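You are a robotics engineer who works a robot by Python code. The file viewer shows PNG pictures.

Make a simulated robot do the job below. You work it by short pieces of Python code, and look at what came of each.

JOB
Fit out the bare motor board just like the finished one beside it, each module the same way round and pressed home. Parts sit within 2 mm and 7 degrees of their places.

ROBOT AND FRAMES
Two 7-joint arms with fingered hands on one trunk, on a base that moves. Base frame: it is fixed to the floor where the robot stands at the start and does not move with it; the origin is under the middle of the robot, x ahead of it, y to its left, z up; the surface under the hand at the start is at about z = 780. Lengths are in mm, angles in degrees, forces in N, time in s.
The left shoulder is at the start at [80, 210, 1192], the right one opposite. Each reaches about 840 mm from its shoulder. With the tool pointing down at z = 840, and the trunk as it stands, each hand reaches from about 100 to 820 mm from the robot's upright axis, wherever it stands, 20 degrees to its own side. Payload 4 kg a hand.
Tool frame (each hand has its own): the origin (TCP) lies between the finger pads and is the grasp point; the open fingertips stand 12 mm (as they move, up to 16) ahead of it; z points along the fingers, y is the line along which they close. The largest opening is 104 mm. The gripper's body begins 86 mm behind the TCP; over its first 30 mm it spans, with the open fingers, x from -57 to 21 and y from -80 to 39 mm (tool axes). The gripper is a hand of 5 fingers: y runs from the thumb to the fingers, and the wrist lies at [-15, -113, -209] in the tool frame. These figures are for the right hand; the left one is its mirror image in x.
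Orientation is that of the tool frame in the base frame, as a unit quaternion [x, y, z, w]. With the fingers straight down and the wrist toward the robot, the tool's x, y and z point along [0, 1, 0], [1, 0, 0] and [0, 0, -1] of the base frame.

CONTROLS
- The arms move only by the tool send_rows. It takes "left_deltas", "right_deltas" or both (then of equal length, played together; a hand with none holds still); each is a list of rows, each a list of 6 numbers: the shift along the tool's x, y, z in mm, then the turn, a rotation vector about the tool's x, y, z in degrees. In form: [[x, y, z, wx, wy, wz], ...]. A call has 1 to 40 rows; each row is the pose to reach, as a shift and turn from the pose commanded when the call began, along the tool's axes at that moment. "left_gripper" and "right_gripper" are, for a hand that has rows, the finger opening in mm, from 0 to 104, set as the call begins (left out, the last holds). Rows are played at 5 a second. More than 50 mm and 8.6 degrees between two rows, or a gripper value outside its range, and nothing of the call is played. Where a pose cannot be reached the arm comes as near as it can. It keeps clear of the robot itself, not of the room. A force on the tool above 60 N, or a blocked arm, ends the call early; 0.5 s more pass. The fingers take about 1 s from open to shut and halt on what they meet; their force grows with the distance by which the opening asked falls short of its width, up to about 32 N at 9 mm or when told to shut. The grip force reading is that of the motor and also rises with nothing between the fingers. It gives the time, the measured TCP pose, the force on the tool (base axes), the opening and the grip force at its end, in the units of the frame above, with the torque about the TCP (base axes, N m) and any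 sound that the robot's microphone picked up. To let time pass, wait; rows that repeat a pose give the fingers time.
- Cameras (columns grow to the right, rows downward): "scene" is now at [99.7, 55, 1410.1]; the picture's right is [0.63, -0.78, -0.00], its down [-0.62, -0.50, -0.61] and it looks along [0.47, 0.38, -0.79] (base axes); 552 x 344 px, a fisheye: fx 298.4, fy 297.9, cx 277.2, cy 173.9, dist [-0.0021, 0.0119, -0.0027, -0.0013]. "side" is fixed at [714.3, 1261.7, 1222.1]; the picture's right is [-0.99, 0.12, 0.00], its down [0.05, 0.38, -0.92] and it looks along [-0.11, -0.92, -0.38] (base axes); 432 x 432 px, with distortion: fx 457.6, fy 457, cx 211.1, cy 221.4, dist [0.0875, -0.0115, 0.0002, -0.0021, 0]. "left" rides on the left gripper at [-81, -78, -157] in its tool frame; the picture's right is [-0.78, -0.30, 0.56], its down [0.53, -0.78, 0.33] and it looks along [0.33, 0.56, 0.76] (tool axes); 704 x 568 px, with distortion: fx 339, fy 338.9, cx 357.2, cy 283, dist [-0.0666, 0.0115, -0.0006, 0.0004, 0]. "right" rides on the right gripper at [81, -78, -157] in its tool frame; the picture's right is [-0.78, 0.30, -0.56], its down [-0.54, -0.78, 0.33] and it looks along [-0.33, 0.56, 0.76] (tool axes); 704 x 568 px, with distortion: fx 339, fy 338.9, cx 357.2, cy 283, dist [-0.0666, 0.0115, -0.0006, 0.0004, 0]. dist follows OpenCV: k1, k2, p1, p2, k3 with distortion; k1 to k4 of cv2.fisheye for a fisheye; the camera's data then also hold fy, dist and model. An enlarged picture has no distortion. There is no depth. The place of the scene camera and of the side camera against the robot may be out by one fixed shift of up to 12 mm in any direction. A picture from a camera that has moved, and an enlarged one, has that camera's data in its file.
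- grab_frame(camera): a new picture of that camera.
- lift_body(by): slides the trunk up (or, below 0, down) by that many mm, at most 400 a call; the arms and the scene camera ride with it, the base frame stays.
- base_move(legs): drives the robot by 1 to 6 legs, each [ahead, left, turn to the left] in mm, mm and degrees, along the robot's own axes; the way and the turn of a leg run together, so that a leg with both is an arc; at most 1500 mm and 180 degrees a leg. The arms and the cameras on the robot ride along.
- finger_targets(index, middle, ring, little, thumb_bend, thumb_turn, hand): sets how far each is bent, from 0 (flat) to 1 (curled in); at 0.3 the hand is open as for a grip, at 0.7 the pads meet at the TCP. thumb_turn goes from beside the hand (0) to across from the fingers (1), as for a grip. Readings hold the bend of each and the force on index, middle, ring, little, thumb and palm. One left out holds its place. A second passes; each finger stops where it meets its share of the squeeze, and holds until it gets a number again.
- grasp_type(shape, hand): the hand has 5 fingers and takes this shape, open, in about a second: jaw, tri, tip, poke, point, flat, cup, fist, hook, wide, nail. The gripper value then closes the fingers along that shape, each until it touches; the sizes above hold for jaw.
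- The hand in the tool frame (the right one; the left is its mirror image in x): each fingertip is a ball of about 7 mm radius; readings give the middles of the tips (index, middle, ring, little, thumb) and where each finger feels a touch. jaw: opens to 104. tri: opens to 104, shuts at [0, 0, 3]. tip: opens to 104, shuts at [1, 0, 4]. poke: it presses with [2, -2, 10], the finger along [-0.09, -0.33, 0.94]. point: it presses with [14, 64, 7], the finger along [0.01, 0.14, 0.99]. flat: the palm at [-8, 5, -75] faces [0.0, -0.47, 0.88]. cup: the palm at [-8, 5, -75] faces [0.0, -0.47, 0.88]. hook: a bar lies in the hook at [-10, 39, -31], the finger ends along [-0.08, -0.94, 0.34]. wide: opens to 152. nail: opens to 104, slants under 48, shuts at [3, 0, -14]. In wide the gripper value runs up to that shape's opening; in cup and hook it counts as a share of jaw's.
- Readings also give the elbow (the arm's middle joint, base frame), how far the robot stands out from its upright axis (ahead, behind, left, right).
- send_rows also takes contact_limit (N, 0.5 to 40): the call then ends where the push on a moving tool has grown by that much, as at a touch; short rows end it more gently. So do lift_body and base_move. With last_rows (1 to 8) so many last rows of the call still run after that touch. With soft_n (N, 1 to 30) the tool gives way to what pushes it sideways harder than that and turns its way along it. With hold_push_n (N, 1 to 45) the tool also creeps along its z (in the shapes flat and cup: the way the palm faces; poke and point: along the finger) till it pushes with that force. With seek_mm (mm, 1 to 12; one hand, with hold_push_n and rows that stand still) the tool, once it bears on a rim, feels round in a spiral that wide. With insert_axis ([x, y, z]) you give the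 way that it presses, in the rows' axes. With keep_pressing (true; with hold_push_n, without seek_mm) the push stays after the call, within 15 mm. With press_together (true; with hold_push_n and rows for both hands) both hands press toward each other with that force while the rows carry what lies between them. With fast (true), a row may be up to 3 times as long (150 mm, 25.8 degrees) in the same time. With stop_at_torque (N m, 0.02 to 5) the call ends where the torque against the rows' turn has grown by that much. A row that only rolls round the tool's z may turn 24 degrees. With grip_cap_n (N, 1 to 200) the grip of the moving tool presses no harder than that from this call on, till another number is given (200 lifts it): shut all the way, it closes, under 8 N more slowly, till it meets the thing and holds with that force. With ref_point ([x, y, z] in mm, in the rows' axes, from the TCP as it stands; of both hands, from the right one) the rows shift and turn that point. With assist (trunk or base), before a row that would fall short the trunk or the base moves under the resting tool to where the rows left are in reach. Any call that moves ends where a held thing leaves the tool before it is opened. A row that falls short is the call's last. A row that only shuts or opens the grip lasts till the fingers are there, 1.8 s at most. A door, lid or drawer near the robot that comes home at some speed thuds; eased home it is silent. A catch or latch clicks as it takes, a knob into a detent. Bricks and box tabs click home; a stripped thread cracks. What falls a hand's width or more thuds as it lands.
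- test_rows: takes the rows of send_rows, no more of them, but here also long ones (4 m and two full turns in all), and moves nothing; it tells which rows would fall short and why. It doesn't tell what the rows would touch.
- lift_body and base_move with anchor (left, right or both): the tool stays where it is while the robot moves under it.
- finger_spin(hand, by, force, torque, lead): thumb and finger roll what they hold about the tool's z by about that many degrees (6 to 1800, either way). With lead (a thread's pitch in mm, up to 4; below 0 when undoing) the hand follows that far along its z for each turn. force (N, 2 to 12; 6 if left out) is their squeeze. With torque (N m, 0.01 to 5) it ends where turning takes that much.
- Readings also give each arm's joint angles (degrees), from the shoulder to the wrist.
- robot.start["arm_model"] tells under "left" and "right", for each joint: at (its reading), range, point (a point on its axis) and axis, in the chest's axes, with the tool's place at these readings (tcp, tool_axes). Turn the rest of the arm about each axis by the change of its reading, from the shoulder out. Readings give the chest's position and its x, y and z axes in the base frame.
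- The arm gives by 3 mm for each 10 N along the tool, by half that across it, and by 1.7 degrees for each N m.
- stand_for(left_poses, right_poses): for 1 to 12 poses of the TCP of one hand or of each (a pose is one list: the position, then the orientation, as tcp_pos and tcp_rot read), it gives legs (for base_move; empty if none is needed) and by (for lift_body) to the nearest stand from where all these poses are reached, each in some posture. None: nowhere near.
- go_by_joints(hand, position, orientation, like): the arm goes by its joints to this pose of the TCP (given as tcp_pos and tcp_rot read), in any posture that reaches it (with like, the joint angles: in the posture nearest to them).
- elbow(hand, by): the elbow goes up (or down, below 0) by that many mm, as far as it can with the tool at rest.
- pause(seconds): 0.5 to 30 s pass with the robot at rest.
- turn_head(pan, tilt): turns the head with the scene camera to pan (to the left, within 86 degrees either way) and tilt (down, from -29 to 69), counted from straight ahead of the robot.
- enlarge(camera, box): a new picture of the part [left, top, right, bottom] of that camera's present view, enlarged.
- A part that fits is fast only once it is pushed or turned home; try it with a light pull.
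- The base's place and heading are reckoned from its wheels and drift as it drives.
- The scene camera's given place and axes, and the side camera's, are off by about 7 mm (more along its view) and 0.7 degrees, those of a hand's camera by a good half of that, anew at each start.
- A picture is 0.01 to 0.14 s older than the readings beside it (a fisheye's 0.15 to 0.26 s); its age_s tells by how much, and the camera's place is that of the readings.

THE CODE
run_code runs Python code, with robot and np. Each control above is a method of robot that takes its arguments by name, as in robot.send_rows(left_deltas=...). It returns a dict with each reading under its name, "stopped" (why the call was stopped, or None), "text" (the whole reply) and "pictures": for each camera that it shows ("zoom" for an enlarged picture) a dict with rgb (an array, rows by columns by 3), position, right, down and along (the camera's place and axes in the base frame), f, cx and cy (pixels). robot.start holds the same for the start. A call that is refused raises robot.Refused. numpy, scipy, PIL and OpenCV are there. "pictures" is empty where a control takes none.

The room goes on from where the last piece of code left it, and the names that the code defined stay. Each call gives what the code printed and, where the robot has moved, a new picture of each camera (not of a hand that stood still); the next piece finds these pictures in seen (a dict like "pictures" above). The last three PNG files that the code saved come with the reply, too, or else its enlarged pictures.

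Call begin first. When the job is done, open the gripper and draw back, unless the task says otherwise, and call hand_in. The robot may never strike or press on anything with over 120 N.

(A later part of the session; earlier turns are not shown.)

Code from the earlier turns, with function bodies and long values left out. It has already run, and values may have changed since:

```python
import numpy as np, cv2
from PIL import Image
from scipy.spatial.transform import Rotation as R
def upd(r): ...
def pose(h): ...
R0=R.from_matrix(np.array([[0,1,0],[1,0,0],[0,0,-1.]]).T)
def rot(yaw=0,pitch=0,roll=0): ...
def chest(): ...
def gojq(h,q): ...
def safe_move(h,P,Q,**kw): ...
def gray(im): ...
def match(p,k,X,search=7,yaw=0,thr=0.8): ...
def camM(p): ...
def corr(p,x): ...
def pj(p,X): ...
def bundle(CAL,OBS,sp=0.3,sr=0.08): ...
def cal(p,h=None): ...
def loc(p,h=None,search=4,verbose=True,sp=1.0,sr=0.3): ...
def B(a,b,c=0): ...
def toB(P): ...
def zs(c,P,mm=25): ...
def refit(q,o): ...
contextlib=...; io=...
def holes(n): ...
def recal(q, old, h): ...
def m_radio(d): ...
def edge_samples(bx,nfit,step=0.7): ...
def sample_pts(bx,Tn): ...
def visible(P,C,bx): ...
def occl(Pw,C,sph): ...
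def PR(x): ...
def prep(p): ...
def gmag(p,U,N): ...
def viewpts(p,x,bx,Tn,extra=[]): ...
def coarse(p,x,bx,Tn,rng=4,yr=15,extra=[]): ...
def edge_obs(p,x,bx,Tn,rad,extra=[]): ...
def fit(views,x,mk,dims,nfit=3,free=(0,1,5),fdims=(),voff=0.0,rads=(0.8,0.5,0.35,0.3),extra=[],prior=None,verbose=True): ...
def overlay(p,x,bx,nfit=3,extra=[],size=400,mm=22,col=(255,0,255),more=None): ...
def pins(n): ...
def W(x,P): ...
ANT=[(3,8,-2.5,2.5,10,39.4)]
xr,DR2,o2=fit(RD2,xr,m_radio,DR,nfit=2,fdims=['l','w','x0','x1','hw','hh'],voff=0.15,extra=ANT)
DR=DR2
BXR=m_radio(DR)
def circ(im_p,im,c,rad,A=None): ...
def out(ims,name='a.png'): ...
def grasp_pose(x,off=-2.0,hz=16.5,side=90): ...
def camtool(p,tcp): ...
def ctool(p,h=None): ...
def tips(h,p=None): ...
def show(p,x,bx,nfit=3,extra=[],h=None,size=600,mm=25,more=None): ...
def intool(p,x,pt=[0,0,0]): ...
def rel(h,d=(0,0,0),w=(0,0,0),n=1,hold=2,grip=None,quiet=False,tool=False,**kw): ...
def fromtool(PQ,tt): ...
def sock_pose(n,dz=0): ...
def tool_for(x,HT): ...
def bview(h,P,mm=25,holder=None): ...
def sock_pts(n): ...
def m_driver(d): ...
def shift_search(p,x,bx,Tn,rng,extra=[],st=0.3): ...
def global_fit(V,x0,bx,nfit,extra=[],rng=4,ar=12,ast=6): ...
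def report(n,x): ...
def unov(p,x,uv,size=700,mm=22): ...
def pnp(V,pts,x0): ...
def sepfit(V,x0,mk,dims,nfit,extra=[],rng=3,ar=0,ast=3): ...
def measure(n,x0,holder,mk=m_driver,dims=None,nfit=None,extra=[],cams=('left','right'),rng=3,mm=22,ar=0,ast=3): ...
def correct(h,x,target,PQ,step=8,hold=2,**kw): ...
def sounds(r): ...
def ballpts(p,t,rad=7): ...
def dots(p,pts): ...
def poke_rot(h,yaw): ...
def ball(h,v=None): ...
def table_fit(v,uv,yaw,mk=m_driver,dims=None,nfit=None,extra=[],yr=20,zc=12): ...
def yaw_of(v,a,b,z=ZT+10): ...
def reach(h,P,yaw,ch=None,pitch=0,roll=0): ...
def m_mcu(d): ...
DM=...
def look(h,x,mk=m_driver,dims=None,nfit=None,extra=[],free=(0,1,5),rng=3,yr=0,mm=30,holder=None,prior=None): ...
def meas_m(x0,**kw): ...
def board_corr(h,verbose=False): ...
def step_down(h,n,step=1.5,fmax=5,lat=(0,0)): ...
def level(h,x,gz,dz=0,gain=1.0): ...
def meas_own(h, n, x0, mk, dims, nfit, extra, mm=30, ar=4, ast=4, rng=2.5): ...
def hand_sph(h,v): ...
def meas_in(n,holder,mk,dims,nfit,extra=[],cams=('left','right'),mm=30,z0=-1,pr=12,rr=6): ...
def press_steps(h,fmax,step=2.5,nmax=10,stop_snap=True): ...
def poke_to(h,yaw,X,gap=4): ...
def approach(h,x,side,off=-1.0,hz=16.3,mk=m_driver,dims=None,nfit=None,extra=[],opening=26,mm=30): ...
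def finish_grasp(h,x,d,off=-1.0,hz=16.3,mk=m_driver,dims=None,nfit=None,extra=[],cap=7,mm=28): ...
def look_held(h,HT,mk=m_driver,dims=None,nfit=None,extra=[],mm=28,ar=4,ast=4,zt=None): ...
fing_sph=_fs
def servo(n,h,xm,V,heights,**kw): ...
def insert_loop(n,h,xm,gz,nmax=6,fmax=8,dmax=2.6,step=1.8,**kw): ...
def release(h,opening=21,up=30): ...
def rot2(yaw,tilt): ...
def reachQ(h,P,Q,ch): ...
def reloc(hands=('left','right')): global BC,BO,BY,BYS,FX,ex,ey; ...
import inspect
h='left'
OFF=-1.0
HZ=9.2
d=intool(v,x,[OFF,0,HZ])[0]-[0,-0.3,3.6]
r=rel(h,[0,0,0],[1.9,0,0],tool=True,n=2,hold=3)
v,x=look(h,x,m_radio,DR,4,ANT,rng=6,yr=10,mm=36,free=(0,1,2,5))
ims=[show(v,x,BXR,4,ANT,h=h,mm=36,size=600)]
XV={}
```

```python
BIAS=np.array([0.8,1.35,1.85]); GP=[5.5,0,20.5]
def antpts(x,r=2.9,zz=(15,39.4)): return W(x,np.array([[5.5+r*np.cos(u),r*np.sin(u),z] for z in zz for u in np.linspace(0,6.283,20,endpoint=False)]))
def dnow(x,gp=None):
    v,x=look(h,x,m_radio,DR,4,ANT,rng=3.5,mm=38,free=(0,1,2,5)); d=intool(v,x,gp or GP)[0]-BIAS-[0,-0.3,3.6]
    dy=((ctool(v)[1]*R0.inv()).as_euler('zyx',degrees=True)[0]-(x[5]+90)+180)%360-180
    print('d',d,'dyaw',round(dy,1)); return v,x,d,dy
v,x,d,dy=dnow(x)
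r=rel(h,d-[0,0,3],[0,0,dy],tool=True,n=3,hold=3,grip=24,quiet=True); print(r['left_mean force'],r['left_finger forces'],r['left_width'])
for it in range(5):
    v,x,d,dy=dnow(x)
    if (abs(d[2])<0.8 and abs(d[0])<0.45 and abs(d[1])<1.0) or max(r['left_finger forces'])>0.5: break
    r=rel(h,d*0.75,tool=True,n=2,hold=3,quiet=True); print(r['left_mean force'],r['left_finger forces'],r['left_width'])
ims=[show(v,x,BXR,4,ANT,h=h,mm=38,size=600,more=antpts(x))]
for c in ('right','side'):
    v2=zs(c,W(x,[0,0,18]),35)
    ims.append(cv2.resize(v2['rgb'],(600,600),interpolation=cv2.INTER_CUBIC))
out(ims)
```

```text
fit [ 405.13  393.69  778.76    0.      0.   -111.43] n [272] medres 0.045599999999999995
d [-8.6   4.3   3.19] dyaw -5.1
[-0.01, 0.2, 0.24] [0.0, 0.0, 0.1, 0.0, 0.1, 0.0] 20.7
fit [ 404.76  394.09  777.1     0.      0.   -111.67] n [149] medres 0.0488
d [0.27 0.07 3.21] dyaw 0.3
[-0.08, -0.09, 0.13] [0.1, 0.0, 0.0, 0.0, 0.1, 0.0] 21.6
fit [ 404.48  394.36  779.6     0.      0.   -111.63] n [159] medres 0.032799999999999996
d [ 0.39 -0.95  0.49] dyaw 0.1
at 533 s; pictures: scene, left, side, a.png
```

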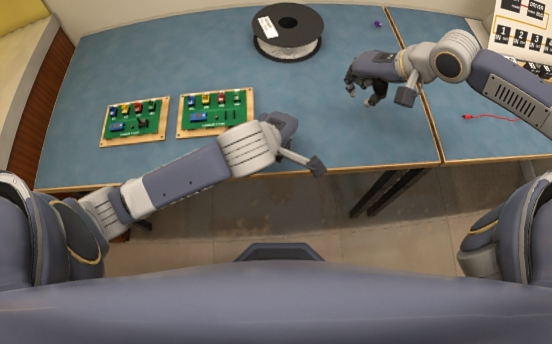

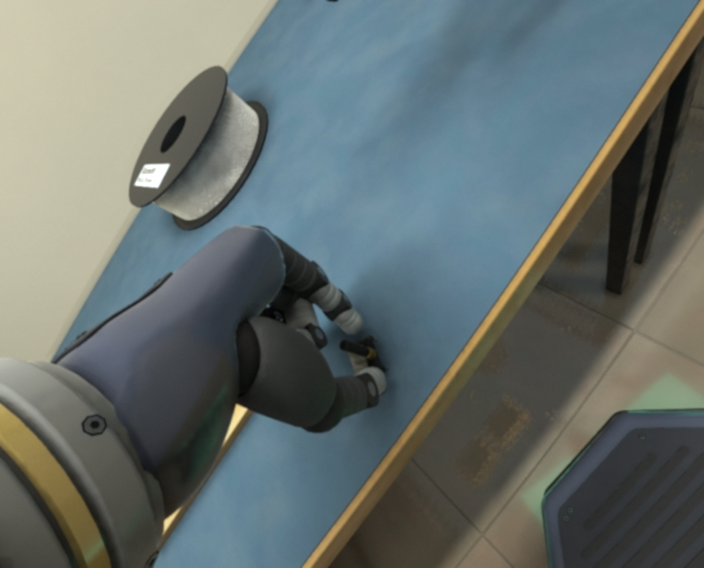

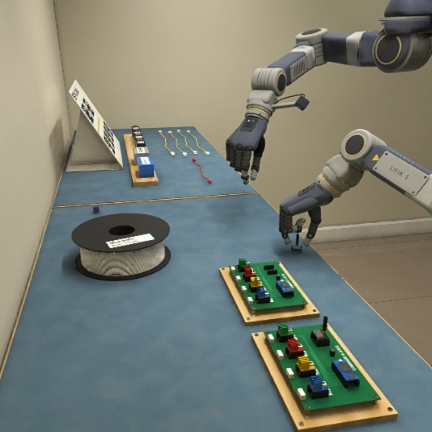

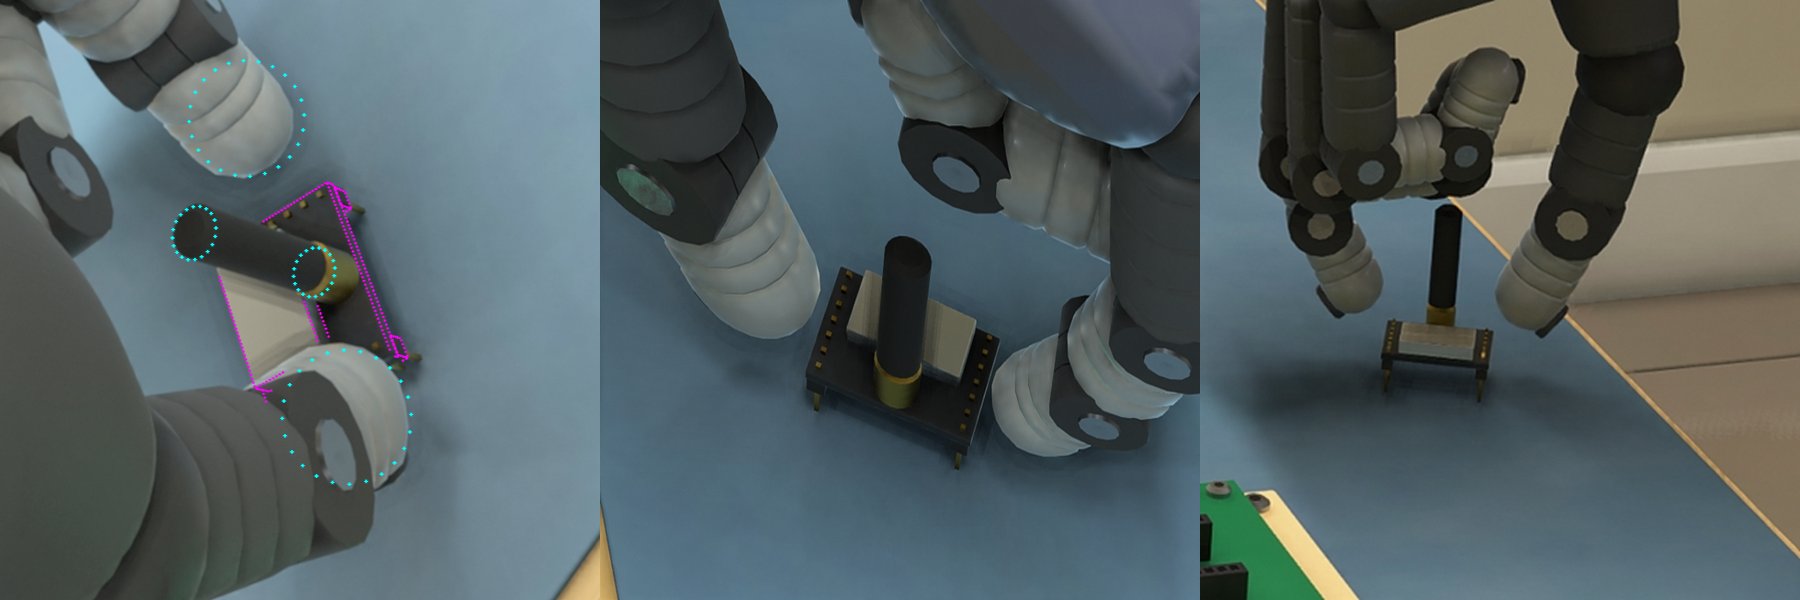

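```python
r=rel(h,hold=4,grip=12,grip_cap_n=5,quiet=True); print(r['left_width'],r[h+'_finger forces'],r[h+'_mean force'])
v,x,d,dy=dnow(x)
ims=[show(v,x,BXR,4,ANT,h=h,mm=38,size=600,more=antpts(x))]
for c in ('right','side'):
    v2=zs(c,W(x,[0,0,18]),35)
    ims.append(cv2.resize(v2['rgb'],(600,600),interpolation=cv2.INTER_CUBIC))
out(ims)
```

```text
11.0 [0.1, 0.0, 0.0, 0.0, 0.1, 0.0] [0.11, -0.02, 0.16]
fit [ 405.05  394.35  779.28    0.      0.   -112.39] n [90] medres 0.0488
d [ 0.58 -0.49  0.81] dyaw 0.9
at 534 s; pictures: scene, left, side, a.png
```

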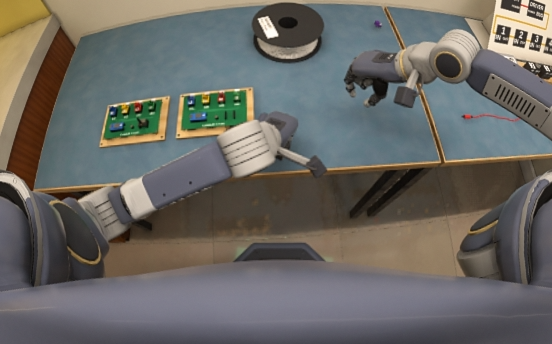

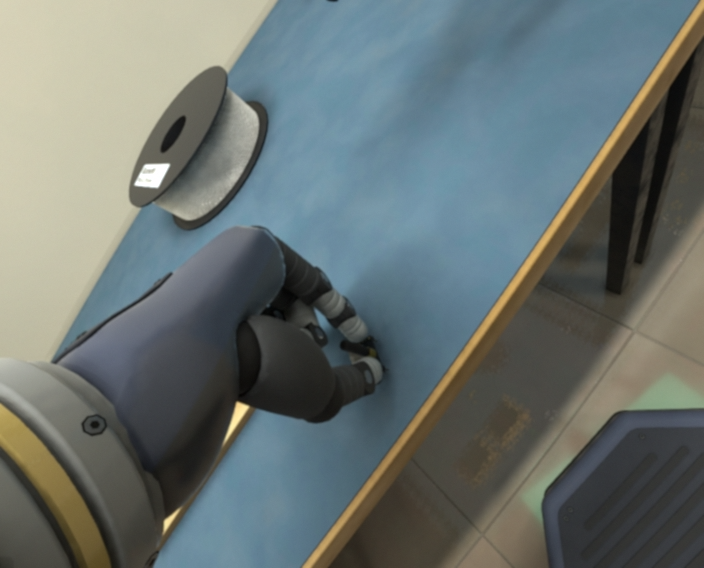

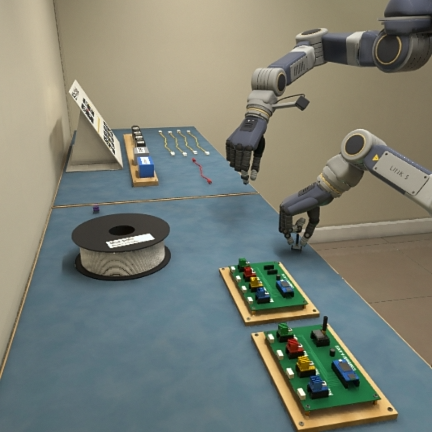

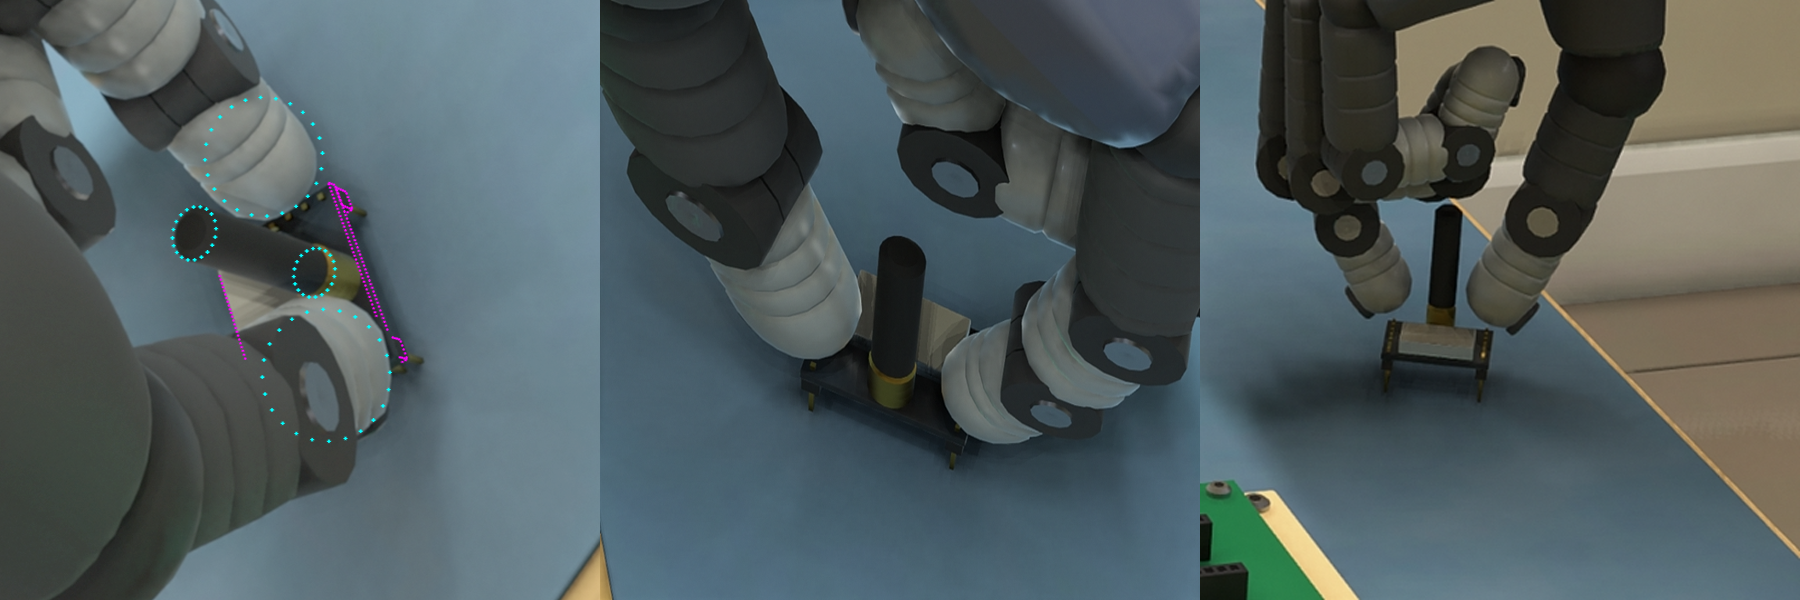

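```python
r=rel(h,hold=6,grip=0,grip_cap_n=6,quiet=True); print(r['left_width'],r[h+'_finger forces'],r[h+'_fingertips'],r.get(h+'_touch'),r[h+'_mean force'])
def three(x,mm=35):
    ims=[]
    for c in ('left','right','side'):
        v2=zs(c,W(x,[0,0,18]),mm)
        ims.append(cv2.resize(v2['rgb'],(600,600),interpolation=cv2.INTER_CUBIC))
    out(ims)
three(x)
```

```text
0.4 [6.4, 0.1, 0.0, 0.0, 6.5, 0.0] [[-1.7, 7.8, 4.2], [9.5, -3.5, -57.8], [25.8, -6.5, -64.9], [35.8, -7.1, -69.8], [-0.6, -7.6, 3.0]] [[-0.5, 3.6, 3.9], None, None, None, [-0.5, -3.2, 2.9]] [-0.12, -0.29, 0.64]
at 536 s; pictures: scene, left, side, a.png
```

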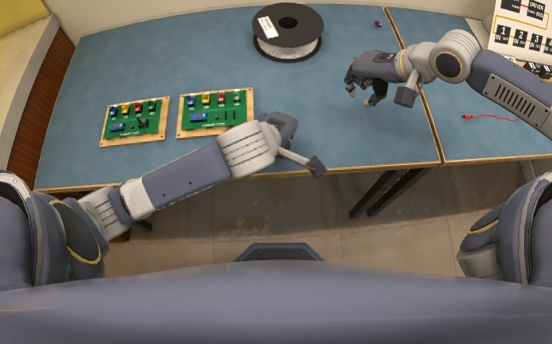

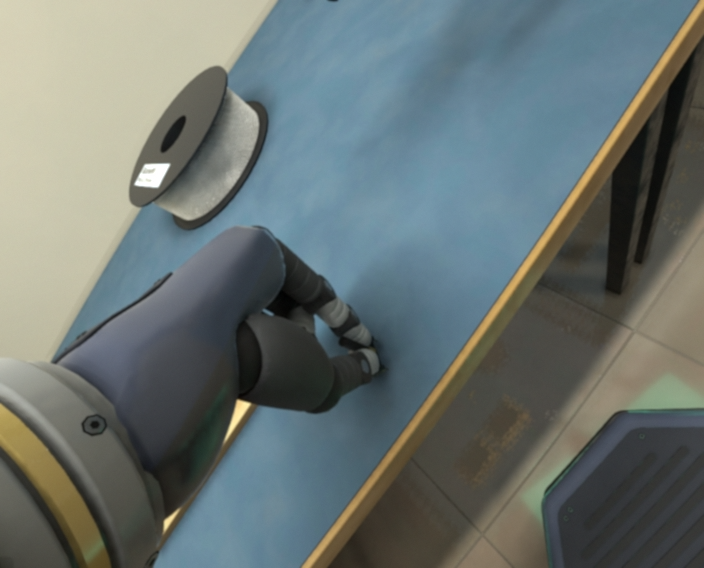

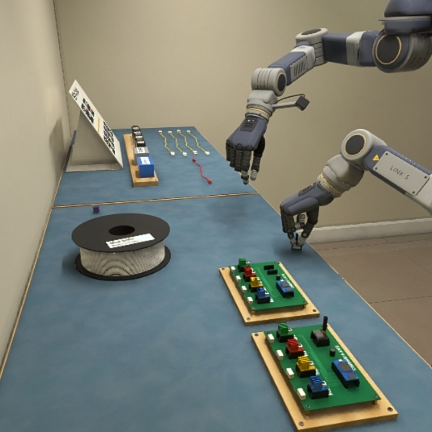

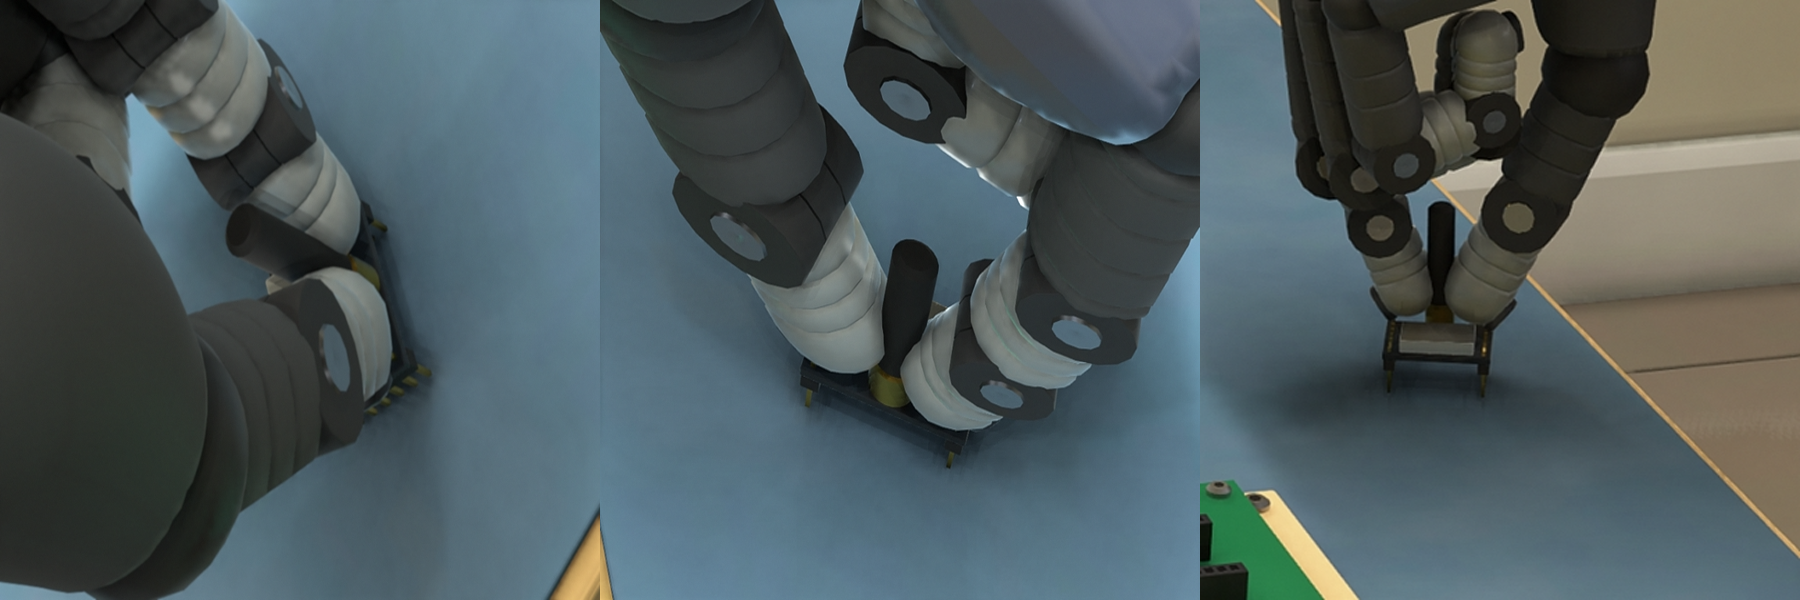

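```python
r=rel(h,[0,0,5.0],n=4,hold=3)
print(r[h+'_finger forces'],r[h+'_fingertips'][0],r[h+'_fingertips'][4],r.get(h+'_touch'),r[h+'_mean force'],sounds(r))
vs=[zs('side',W(x,[0,0,18]),35)]
r=upd(robot.pause(seconds=8))
print(r[h+'_finger forces'],r[h+'_fingertips'][0],r[h+'_fingertips'][4],r.get(h+'_touch'),r[h+'_mean force'],sounds(r))
Image.fromarray(cv2.resize(vs[0]['rgb'],(600,600),interpolation=cv2.INTER_CUBIC)).save('b.png')
three(x)
```

```text
left t 538.0 pos [402.5 387.9 808.6] ypr [-21.51   0.06   0.09] F [-0.7, -0.3, 0.6] w 0.4 gf 6.2 stop None
[6.3, 0.0, 0.0, 0.1, 6.3, 0.0] [-0.5, 7.9, 5.2] [-0.6, -7.6, 3.0] [[-1.2, 3.7, 3.7], None, None, None, [-1.3, -2.6, 3.1]] [-0.02, -0.1, 0.03] []
[6.7, 0.1, 0.0, 0.0, 6.8, 0.0] [-0.6, 6.9, 4.2] [0.8, -8.8, 3.1] [[-1.4, 3.2, 4.4], None, None, None, [-1.5, -3.3, 3.3]] [-0.09, 0.04, -0.09] []
at 546 s; pictures: scene, left, side, b.png, a.png
```

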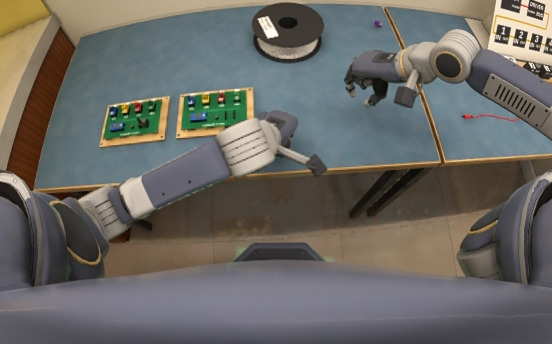

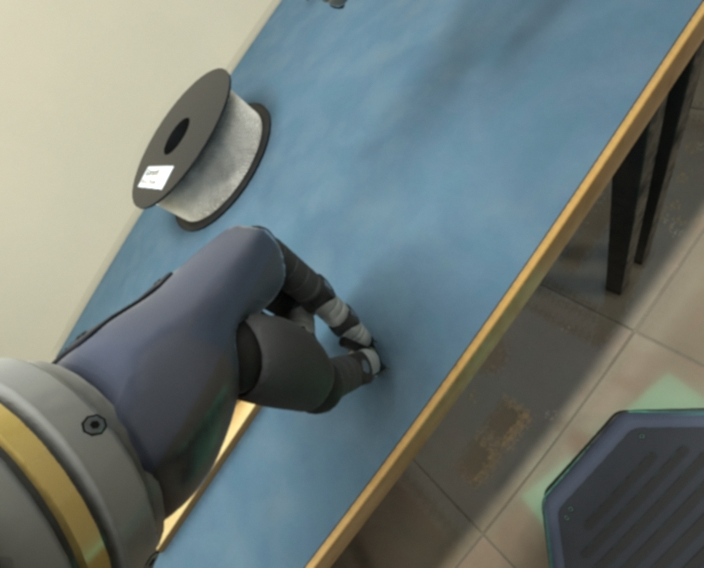

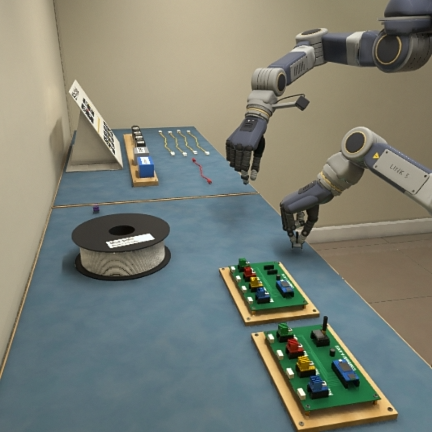

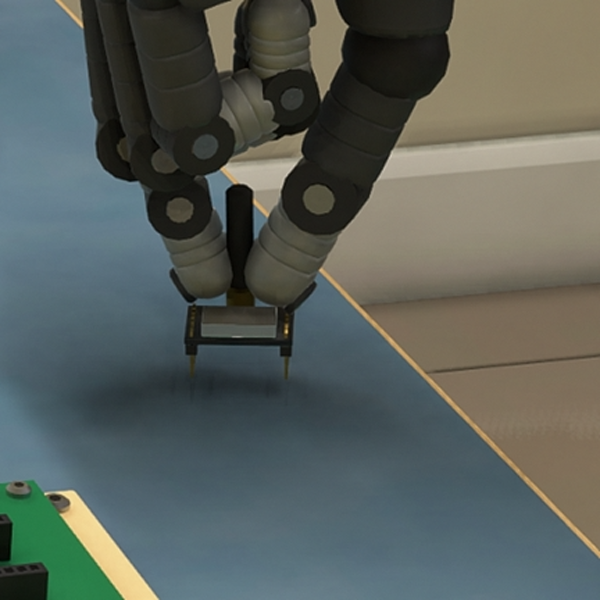

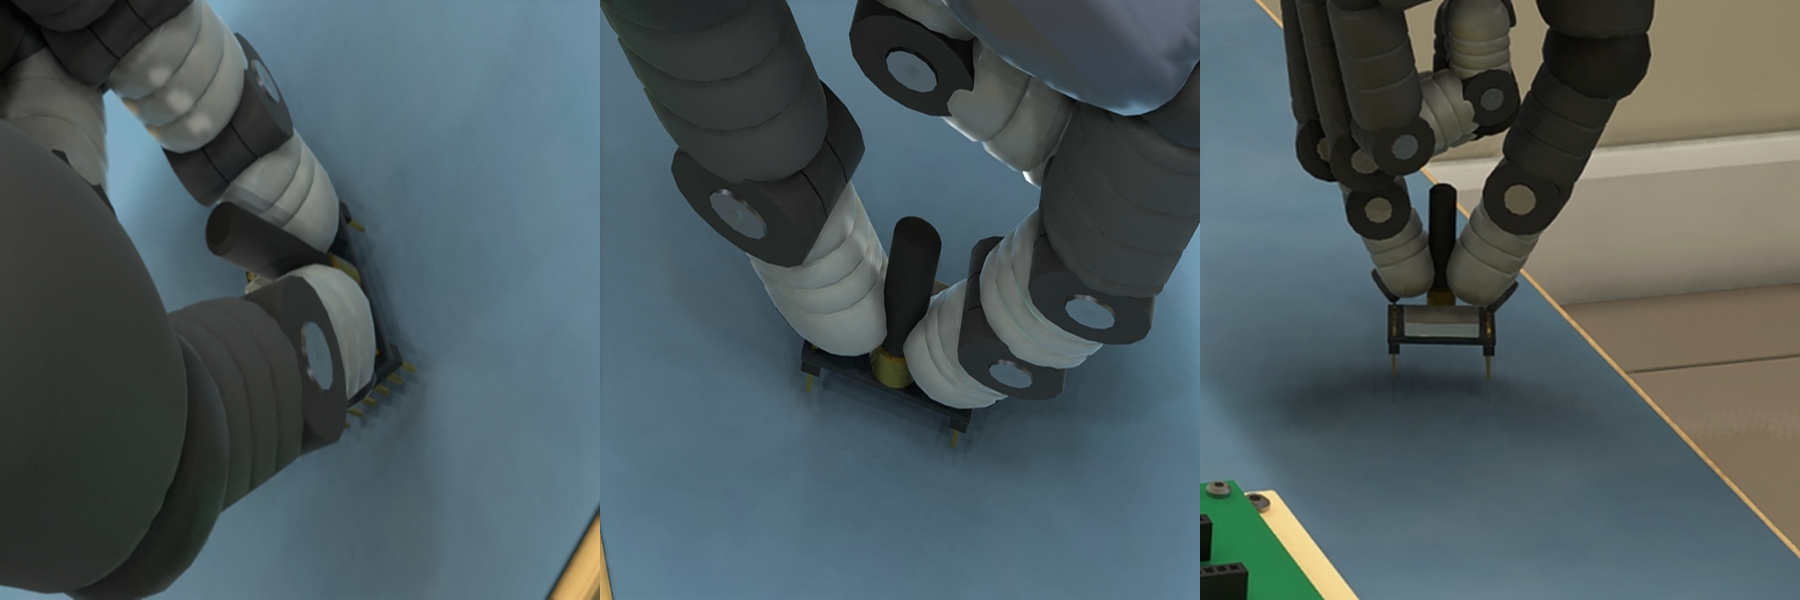

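```python
Mrel=(rot(-21.5).inv()*R.from_euler('z',-111.5,degrees=True))
HT=(np.array([-0.8,0.2,3.6])-Mrel.apply([5.5,0,19.6]),Mrel); print(HT[0])
r=rel(h,[0,0,75],n=8,hold=1); print(r['left_finger forces'])
P1,Q1=tool_for(sock_pose('radio',48),HT); print(P1)
r=safe_move(h,P1,Q1,step=14,astep=5,hold=2); print(r['left_finger forces'],r['left_joint angles'],r['left_elbow'])
P1,Q1=tool_for(sock_pose('radio',25),HT)
r=safe_move(h,P1,Q1,step=8,hold=2)
r=safe_move('right',np.array([490,345,860]),rot(40),step=25,hold=2)
three(sock_pose('radio',15),45)
```

```text
[ 4.7  0.2 23.2]
left t 548.2 pos [402.4 388.9 882.4] ypr [-21.51   0.06   0.09] F [0.1, -0.7, 0.2] w 1.4 gf 5.7 stop None
[6.4, 0.0, 0.1, 0.0, 6.7, 0.1]
[490.24 512.25 880.2 ]
left t 551.3 pos [487.6 510.5 882.3] ypr [-85.41  -0.01  -0.23] F [1.3, 0.5, 0.2] w 1.8 gf 5.9 stop None
[6.5, 0.1, 0.0, 0.0, 6.5, 0.0] [48.4, 56.8, -76.2, 91.0, 84.9, -78.0, -51.1] [259.7, 802.9, 1018.4]
left t 552.6 pos [493.4 513.9 855.2] ypr [-85.19  -0.01  -0.23] F [-0.3, -0.1, 0.5] w 1.8 gf 6.2 stop None
right t 554.2 pos [488.5 342.2 863.7] ypr [40.1  -0.2   0.16] F [-0.4, 0.6, -0.2] w 23.0 gf 0.2 stop None
at 554 s; pictures: scene, right, left, side, a.png
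```

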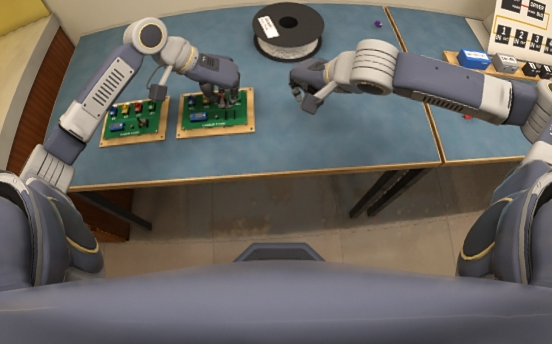

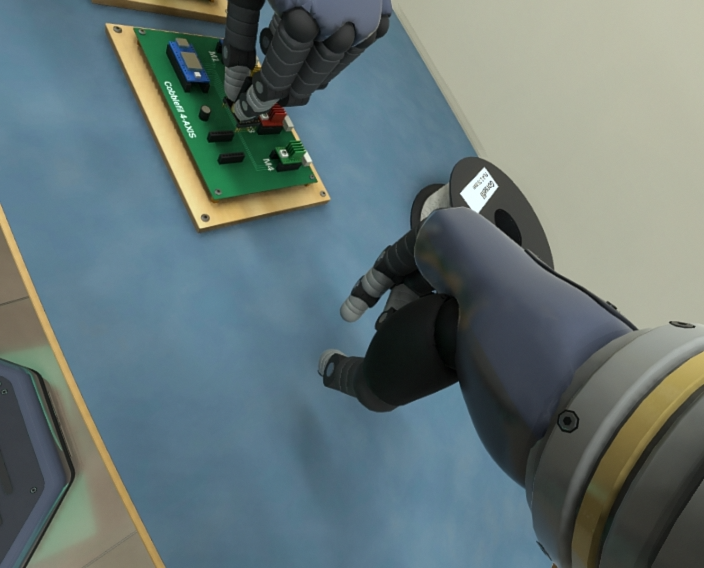

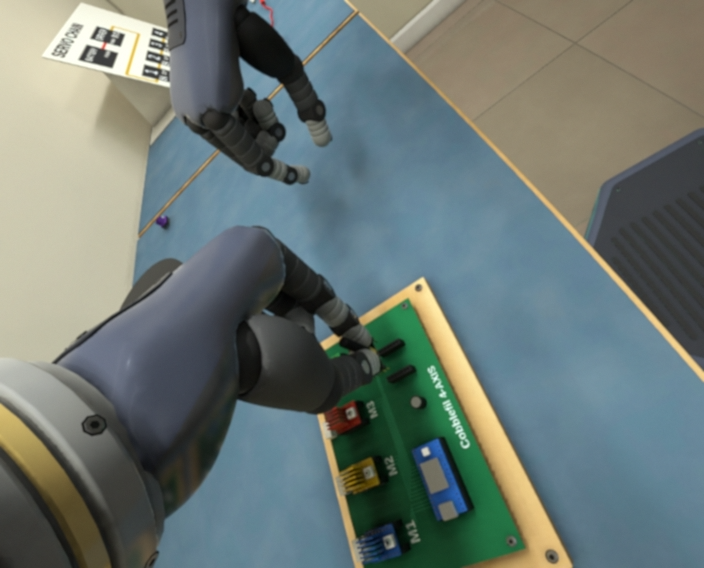

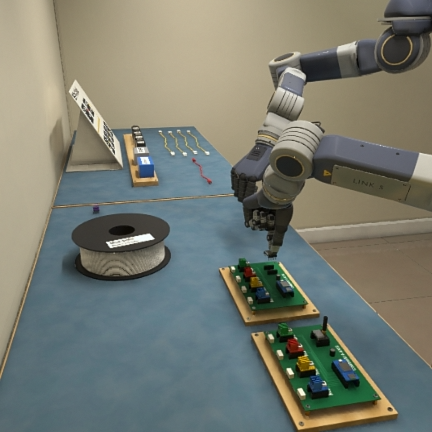

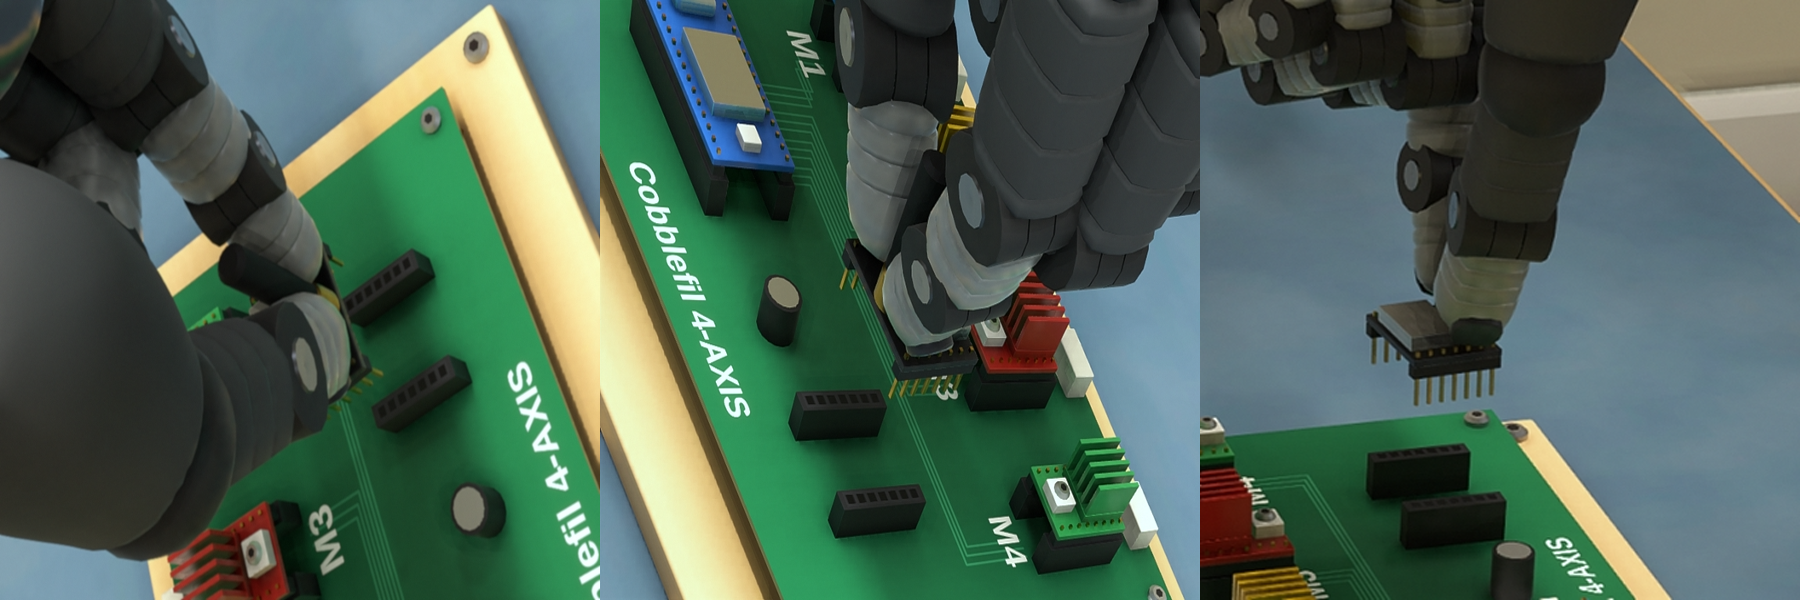

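```python
def m_sock(d): return [(-d['l'],d['l'],s*10.16-d['w'],s*10.16+d['w'],-8.5,0) for s in(-1,1)]
DS={'l':9.0,'w':1.4}
sp=sock_pose('radio')
def rsph(x):
    o=[]
    for s,dv in((1,np.array([0,0.5,0.87])),(-1,np.array([0,-0.6,0.8]))):
        for t in np.arange(0,44,4): o.append((W(x,np.array([5.8,s*8.7,19.0])+t*dv),8.6+0.1*t))
    return o
vL=bview('left',sp[:3]+[0,0,10],40); vR=bview('right',sp[:3]+[0,0,10],40); vS=zs('side',sp[:3]+[0,0,10],45)
ims=[]
for v,rg in((vL,1.5),(vR,1.5),(vS,14)):
    v['sph']=[]
    xc,s=global_fit([v],sp,m_sock(DS),2,rng=rg,ar=0)
    x1,d1,_=fit([v],xc,m_sock,DS,nfit=2,free=(0,1,2),fdims=('l','w'),prior=(xc,np.array([.5]*6)),rads=(0.6,0.4,0.3)); print(x1-sp,d1)
    ims.append(show(v,x1,m_sock(d1),2,mm=36,size=600,more=W(x1,pins('radio'))))
out(ims)
```

```text
left board ['M1', 'M2', 'M3', 'Cob', 'AX', 's3', 's4', 'w3'] dx [-1.12 -0.46  0.34 -0.05 -0.21  0.01] res 0.18
right board ['M1', 'M4', 'Cob', 'AX', 's2', 's3', 's4', 'w2', 'w3'] dx [ 1.5  -0.96 -0.05 -0.04 -0.1  -0.03] res 1.05
fit [ 495.62  513.04  808.93    0.      0.   -175.43] n [208] medres 0.0216
[   0.68    0.61   -0.07    0.      0.   -360.  ] {'l': np.float64(9.014390365756817), 'w': np.float64(1.436733316300298)}
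fit [ 493.41  512.    808.6     0.      0.   -175.43] n [196] medres 0.0344
[  -1.52   -0.43   -0.4     0.      0.   -360.  ] {'l': np.float64(8.744959552696763), 'w': np.float64(1.461527988817353)}
fit [ 503.28  500.84  801.04    0.      0.   -175.43] n [231] medres 0.0392
[   8.34  -11.59   -7.96    0.      0.   -360.  ] {'l': np.float64(9.155598975577302), 'w': np.float64(1.8953496259399831)}
at 554 s; pictures: a.png
```

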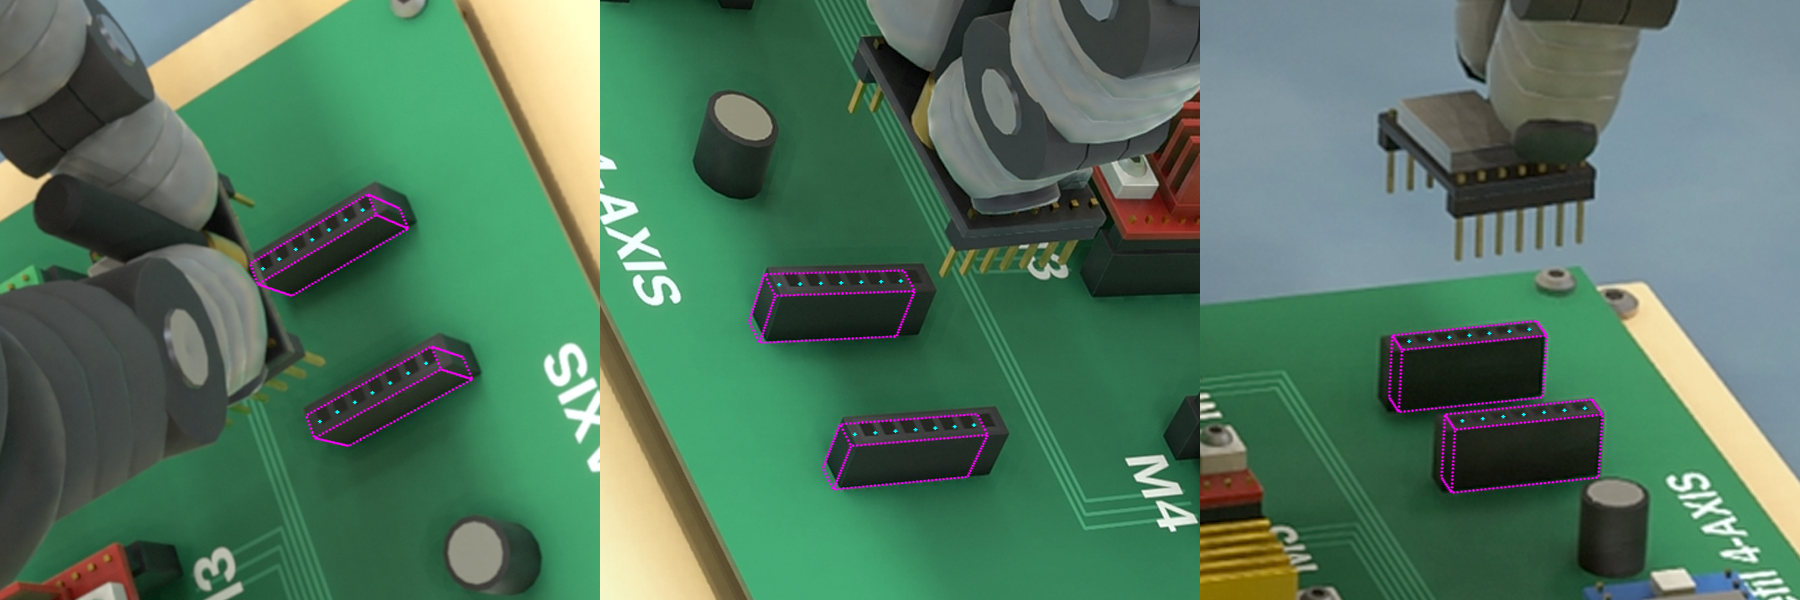

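```python
DS={'l':9.8,'w':1.85}
ims=[]; XS={}
for nm,v,x0 in(('left',vL,sp),('right',vR,sp),('side',vS,sp+np.r_[9,-11.6,-8,0,0,0])):
    xc,s=global_fit([v],x0,m_sock(DS),2,rng=2,ar=0)
    x1,d1,_=fit([v],xc,m_sock,DS,nfit=2,free=(0,1,2),fdims=('l','w'),prior=(xc,np.array([.5]*6)),rads=(0.6,0.4,0.3)); print(x1[:3]-sp[:3],d1); XS[nm]=x1
    ims.append(show(v,x1,m_sock(d1),2,mm=26,size=600,more=W(x1,pins('radio'))))
out(ims)
```

```text
fit [ 494.97  512.43  808.79    0.      0.   -175.43] n [269] medres 0.020800000000000003
[ 0.04  0.01 -0.21] {'l': np.float64(9.783523841304026), 'w': np.float64(1.9381763369261555)}
fit [ 495.12  512.49  808.76    0.      0.   -175.43] n [270] medres 0.0256
[ 0.19  0.07 -0.24] {'l': np.float64(9.823829561705702), 'w': np.float64(1.9389481853514472)}
fit [ 503.63  499.74  800.41    0.      0.   -175.43] n [270] medres 0.0352
[  8.69 -12.68  -8.59] {'l': np.float64(9.838903832586299), 'w': np.float64(1.9180664195402521)}
at 554 s; pictures: a.png
```

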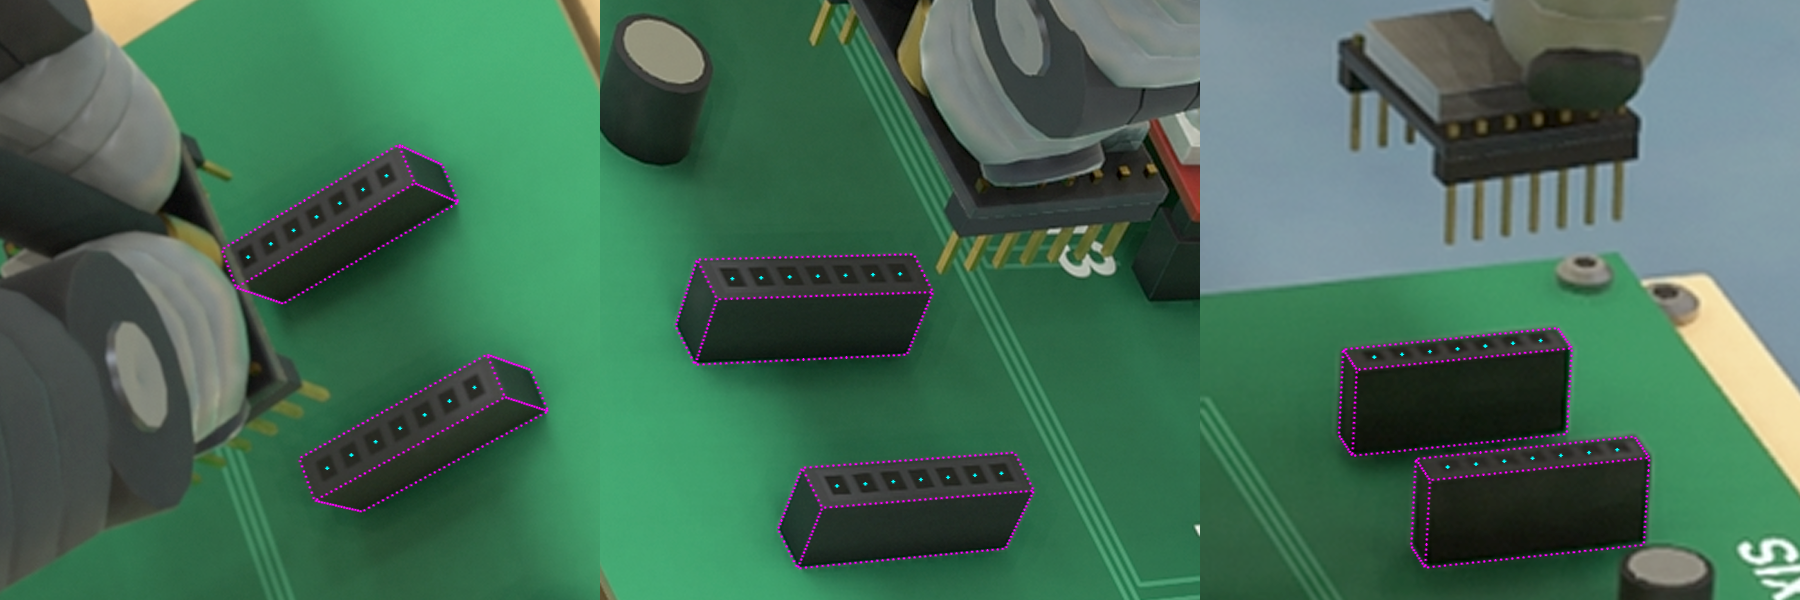

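```python
DS={'l':9.81,'w':1.93}
SOFF=XS['side'][:3]-sp[:3]
def m_radio2(d):
    bx=m_radio(d)
    for p in pins('radio'): bx.append((p[0]-.32,p[0]+.32,p[1]-.32,p[1]+.32,d.get('p0',0),d['H']-4.1))
    return bx
ANT2=[(2.6,8.4,-2.9,2.9,10,39.4)]
def rviews(x0,cams=('left','right','side'),fingers=True):
    V=[]; sp=sock_pose('radio'); c=(W(x0,[0,0,8])+sp[:3])/2; mm=24+abs(x0[2]-sp[2])*0.5
    t,M=PR(sp); o=M.T@(x0[:3]-t); occ=[(o[0]-9.6,o[0]+9.6,o[1]-12.4,o[1]+12.4,o[2]-0.3,o[2]+13.5)]
    for nm in cams:
        if nm=='side': v=zs('side',c+SOFF,mm); v['position']=np.array(v['position'])-SOFF
        else:
            with contextlib.redirect_stdout(io.StringIO()): v=bview(nm,c,mm)
        v['sph']=rsph(x0) if fingers else []
        if nm!='side':
            xc,s=global_fit([v],sp,m_sock(DS),2,occ,rng=1.0,ar=0)
            x1,_,_=fit([v],xc,m_sock,DS,nfit=2,extra=occ,free=(0,1,2),prior=(sp,np.array([.3]*6)),rads=(0.4,0.3),verbose=False)
            v['position']=np.array(v['position'])-(x1[:3]-sp[:3]); v['soff']=x1[:3]-sp[:3]
        V.append(v)
    return V
def rmeas(x0,rng=3,ar=3,ast=3,fingers=True,pic=True,fd=()):
    V=rviews(x0,fingers=fingers); sp=sock_pose('radio'); dz=x0[2]-sp[2]
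    d2=dict(DR2); d2['p0']=float(np.clip(-dz+0.3,0,5.5)) if dz<0.3 else 0
    ex_=ANT2+[(b[0],b[1],b[2],b[3],b[4]-dz,b[5]-dz-0.3) for b in m_sock(DS)]
    bx=m_radio2(d2); nf=18 if d2['p0']<4.5 else 4
    x,s=global_fit(V[1:],x0,bx,nf,ex_,rng=rng,ar=ar,ast=ast)
    for v in V: v['sph']=rsph(x) if fingers else []
    x,dd,off=fit(V,x,m_radio2,d2,nfit=nf,extra=ex_,free=range(6),fdims=fd,voff=0.05,rads=(0.5,0.35,0.3,0.25),prior=(x,np.array([1,1,1,5,5,5])),verbose=False)
    if fd: print(dd)
    print('socket corr',[np.round(v['soff'],2).tolist() for v in V if 'soff' in v],'view spread',np.abs(off).max().round(2))
    report('radio',x)
    if pic: out([show(v,x,m_radio2(dd),nf,ex_,mm=22+max(dz,0)*0.4,size=620,more=np.vstack([W(sp,pins('radio')),W(x,pins('radio'))])) for v in V])
    return x,V
DR2=dict(DR)
x0=fromtool(pose('left'),HT); print(x0)
xm,V=rmeas(x0,rng=4,ar=6,ast=3,fd=('l','w','x0','x1','hw','hh','H'))
```

```text
[ 497.8   514.    832.2     0.23   -0.01 -175.19]
{'H': np.float64(10.013481112927854), 'l': np.float64(8.866433974121819), 'w': np.float64(11.725801217852508), 'x0': np.float64(-7.8669773226200865), 'x1': np.float64(-7423.000726442784), 'hw': np.float64(8.14135077579522), 'hh': np.float64(3.095332462074596), 'p0': 0}
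socket corr [[0.03, 0.03, -0.16], [0.17, 0.09, -0.21]] view spread 0.17
offset (a,b,z) [ 3.29  3.68 23.43] rot [2.91 0.41 4.53]
at 554 s; pictures: a.png
```

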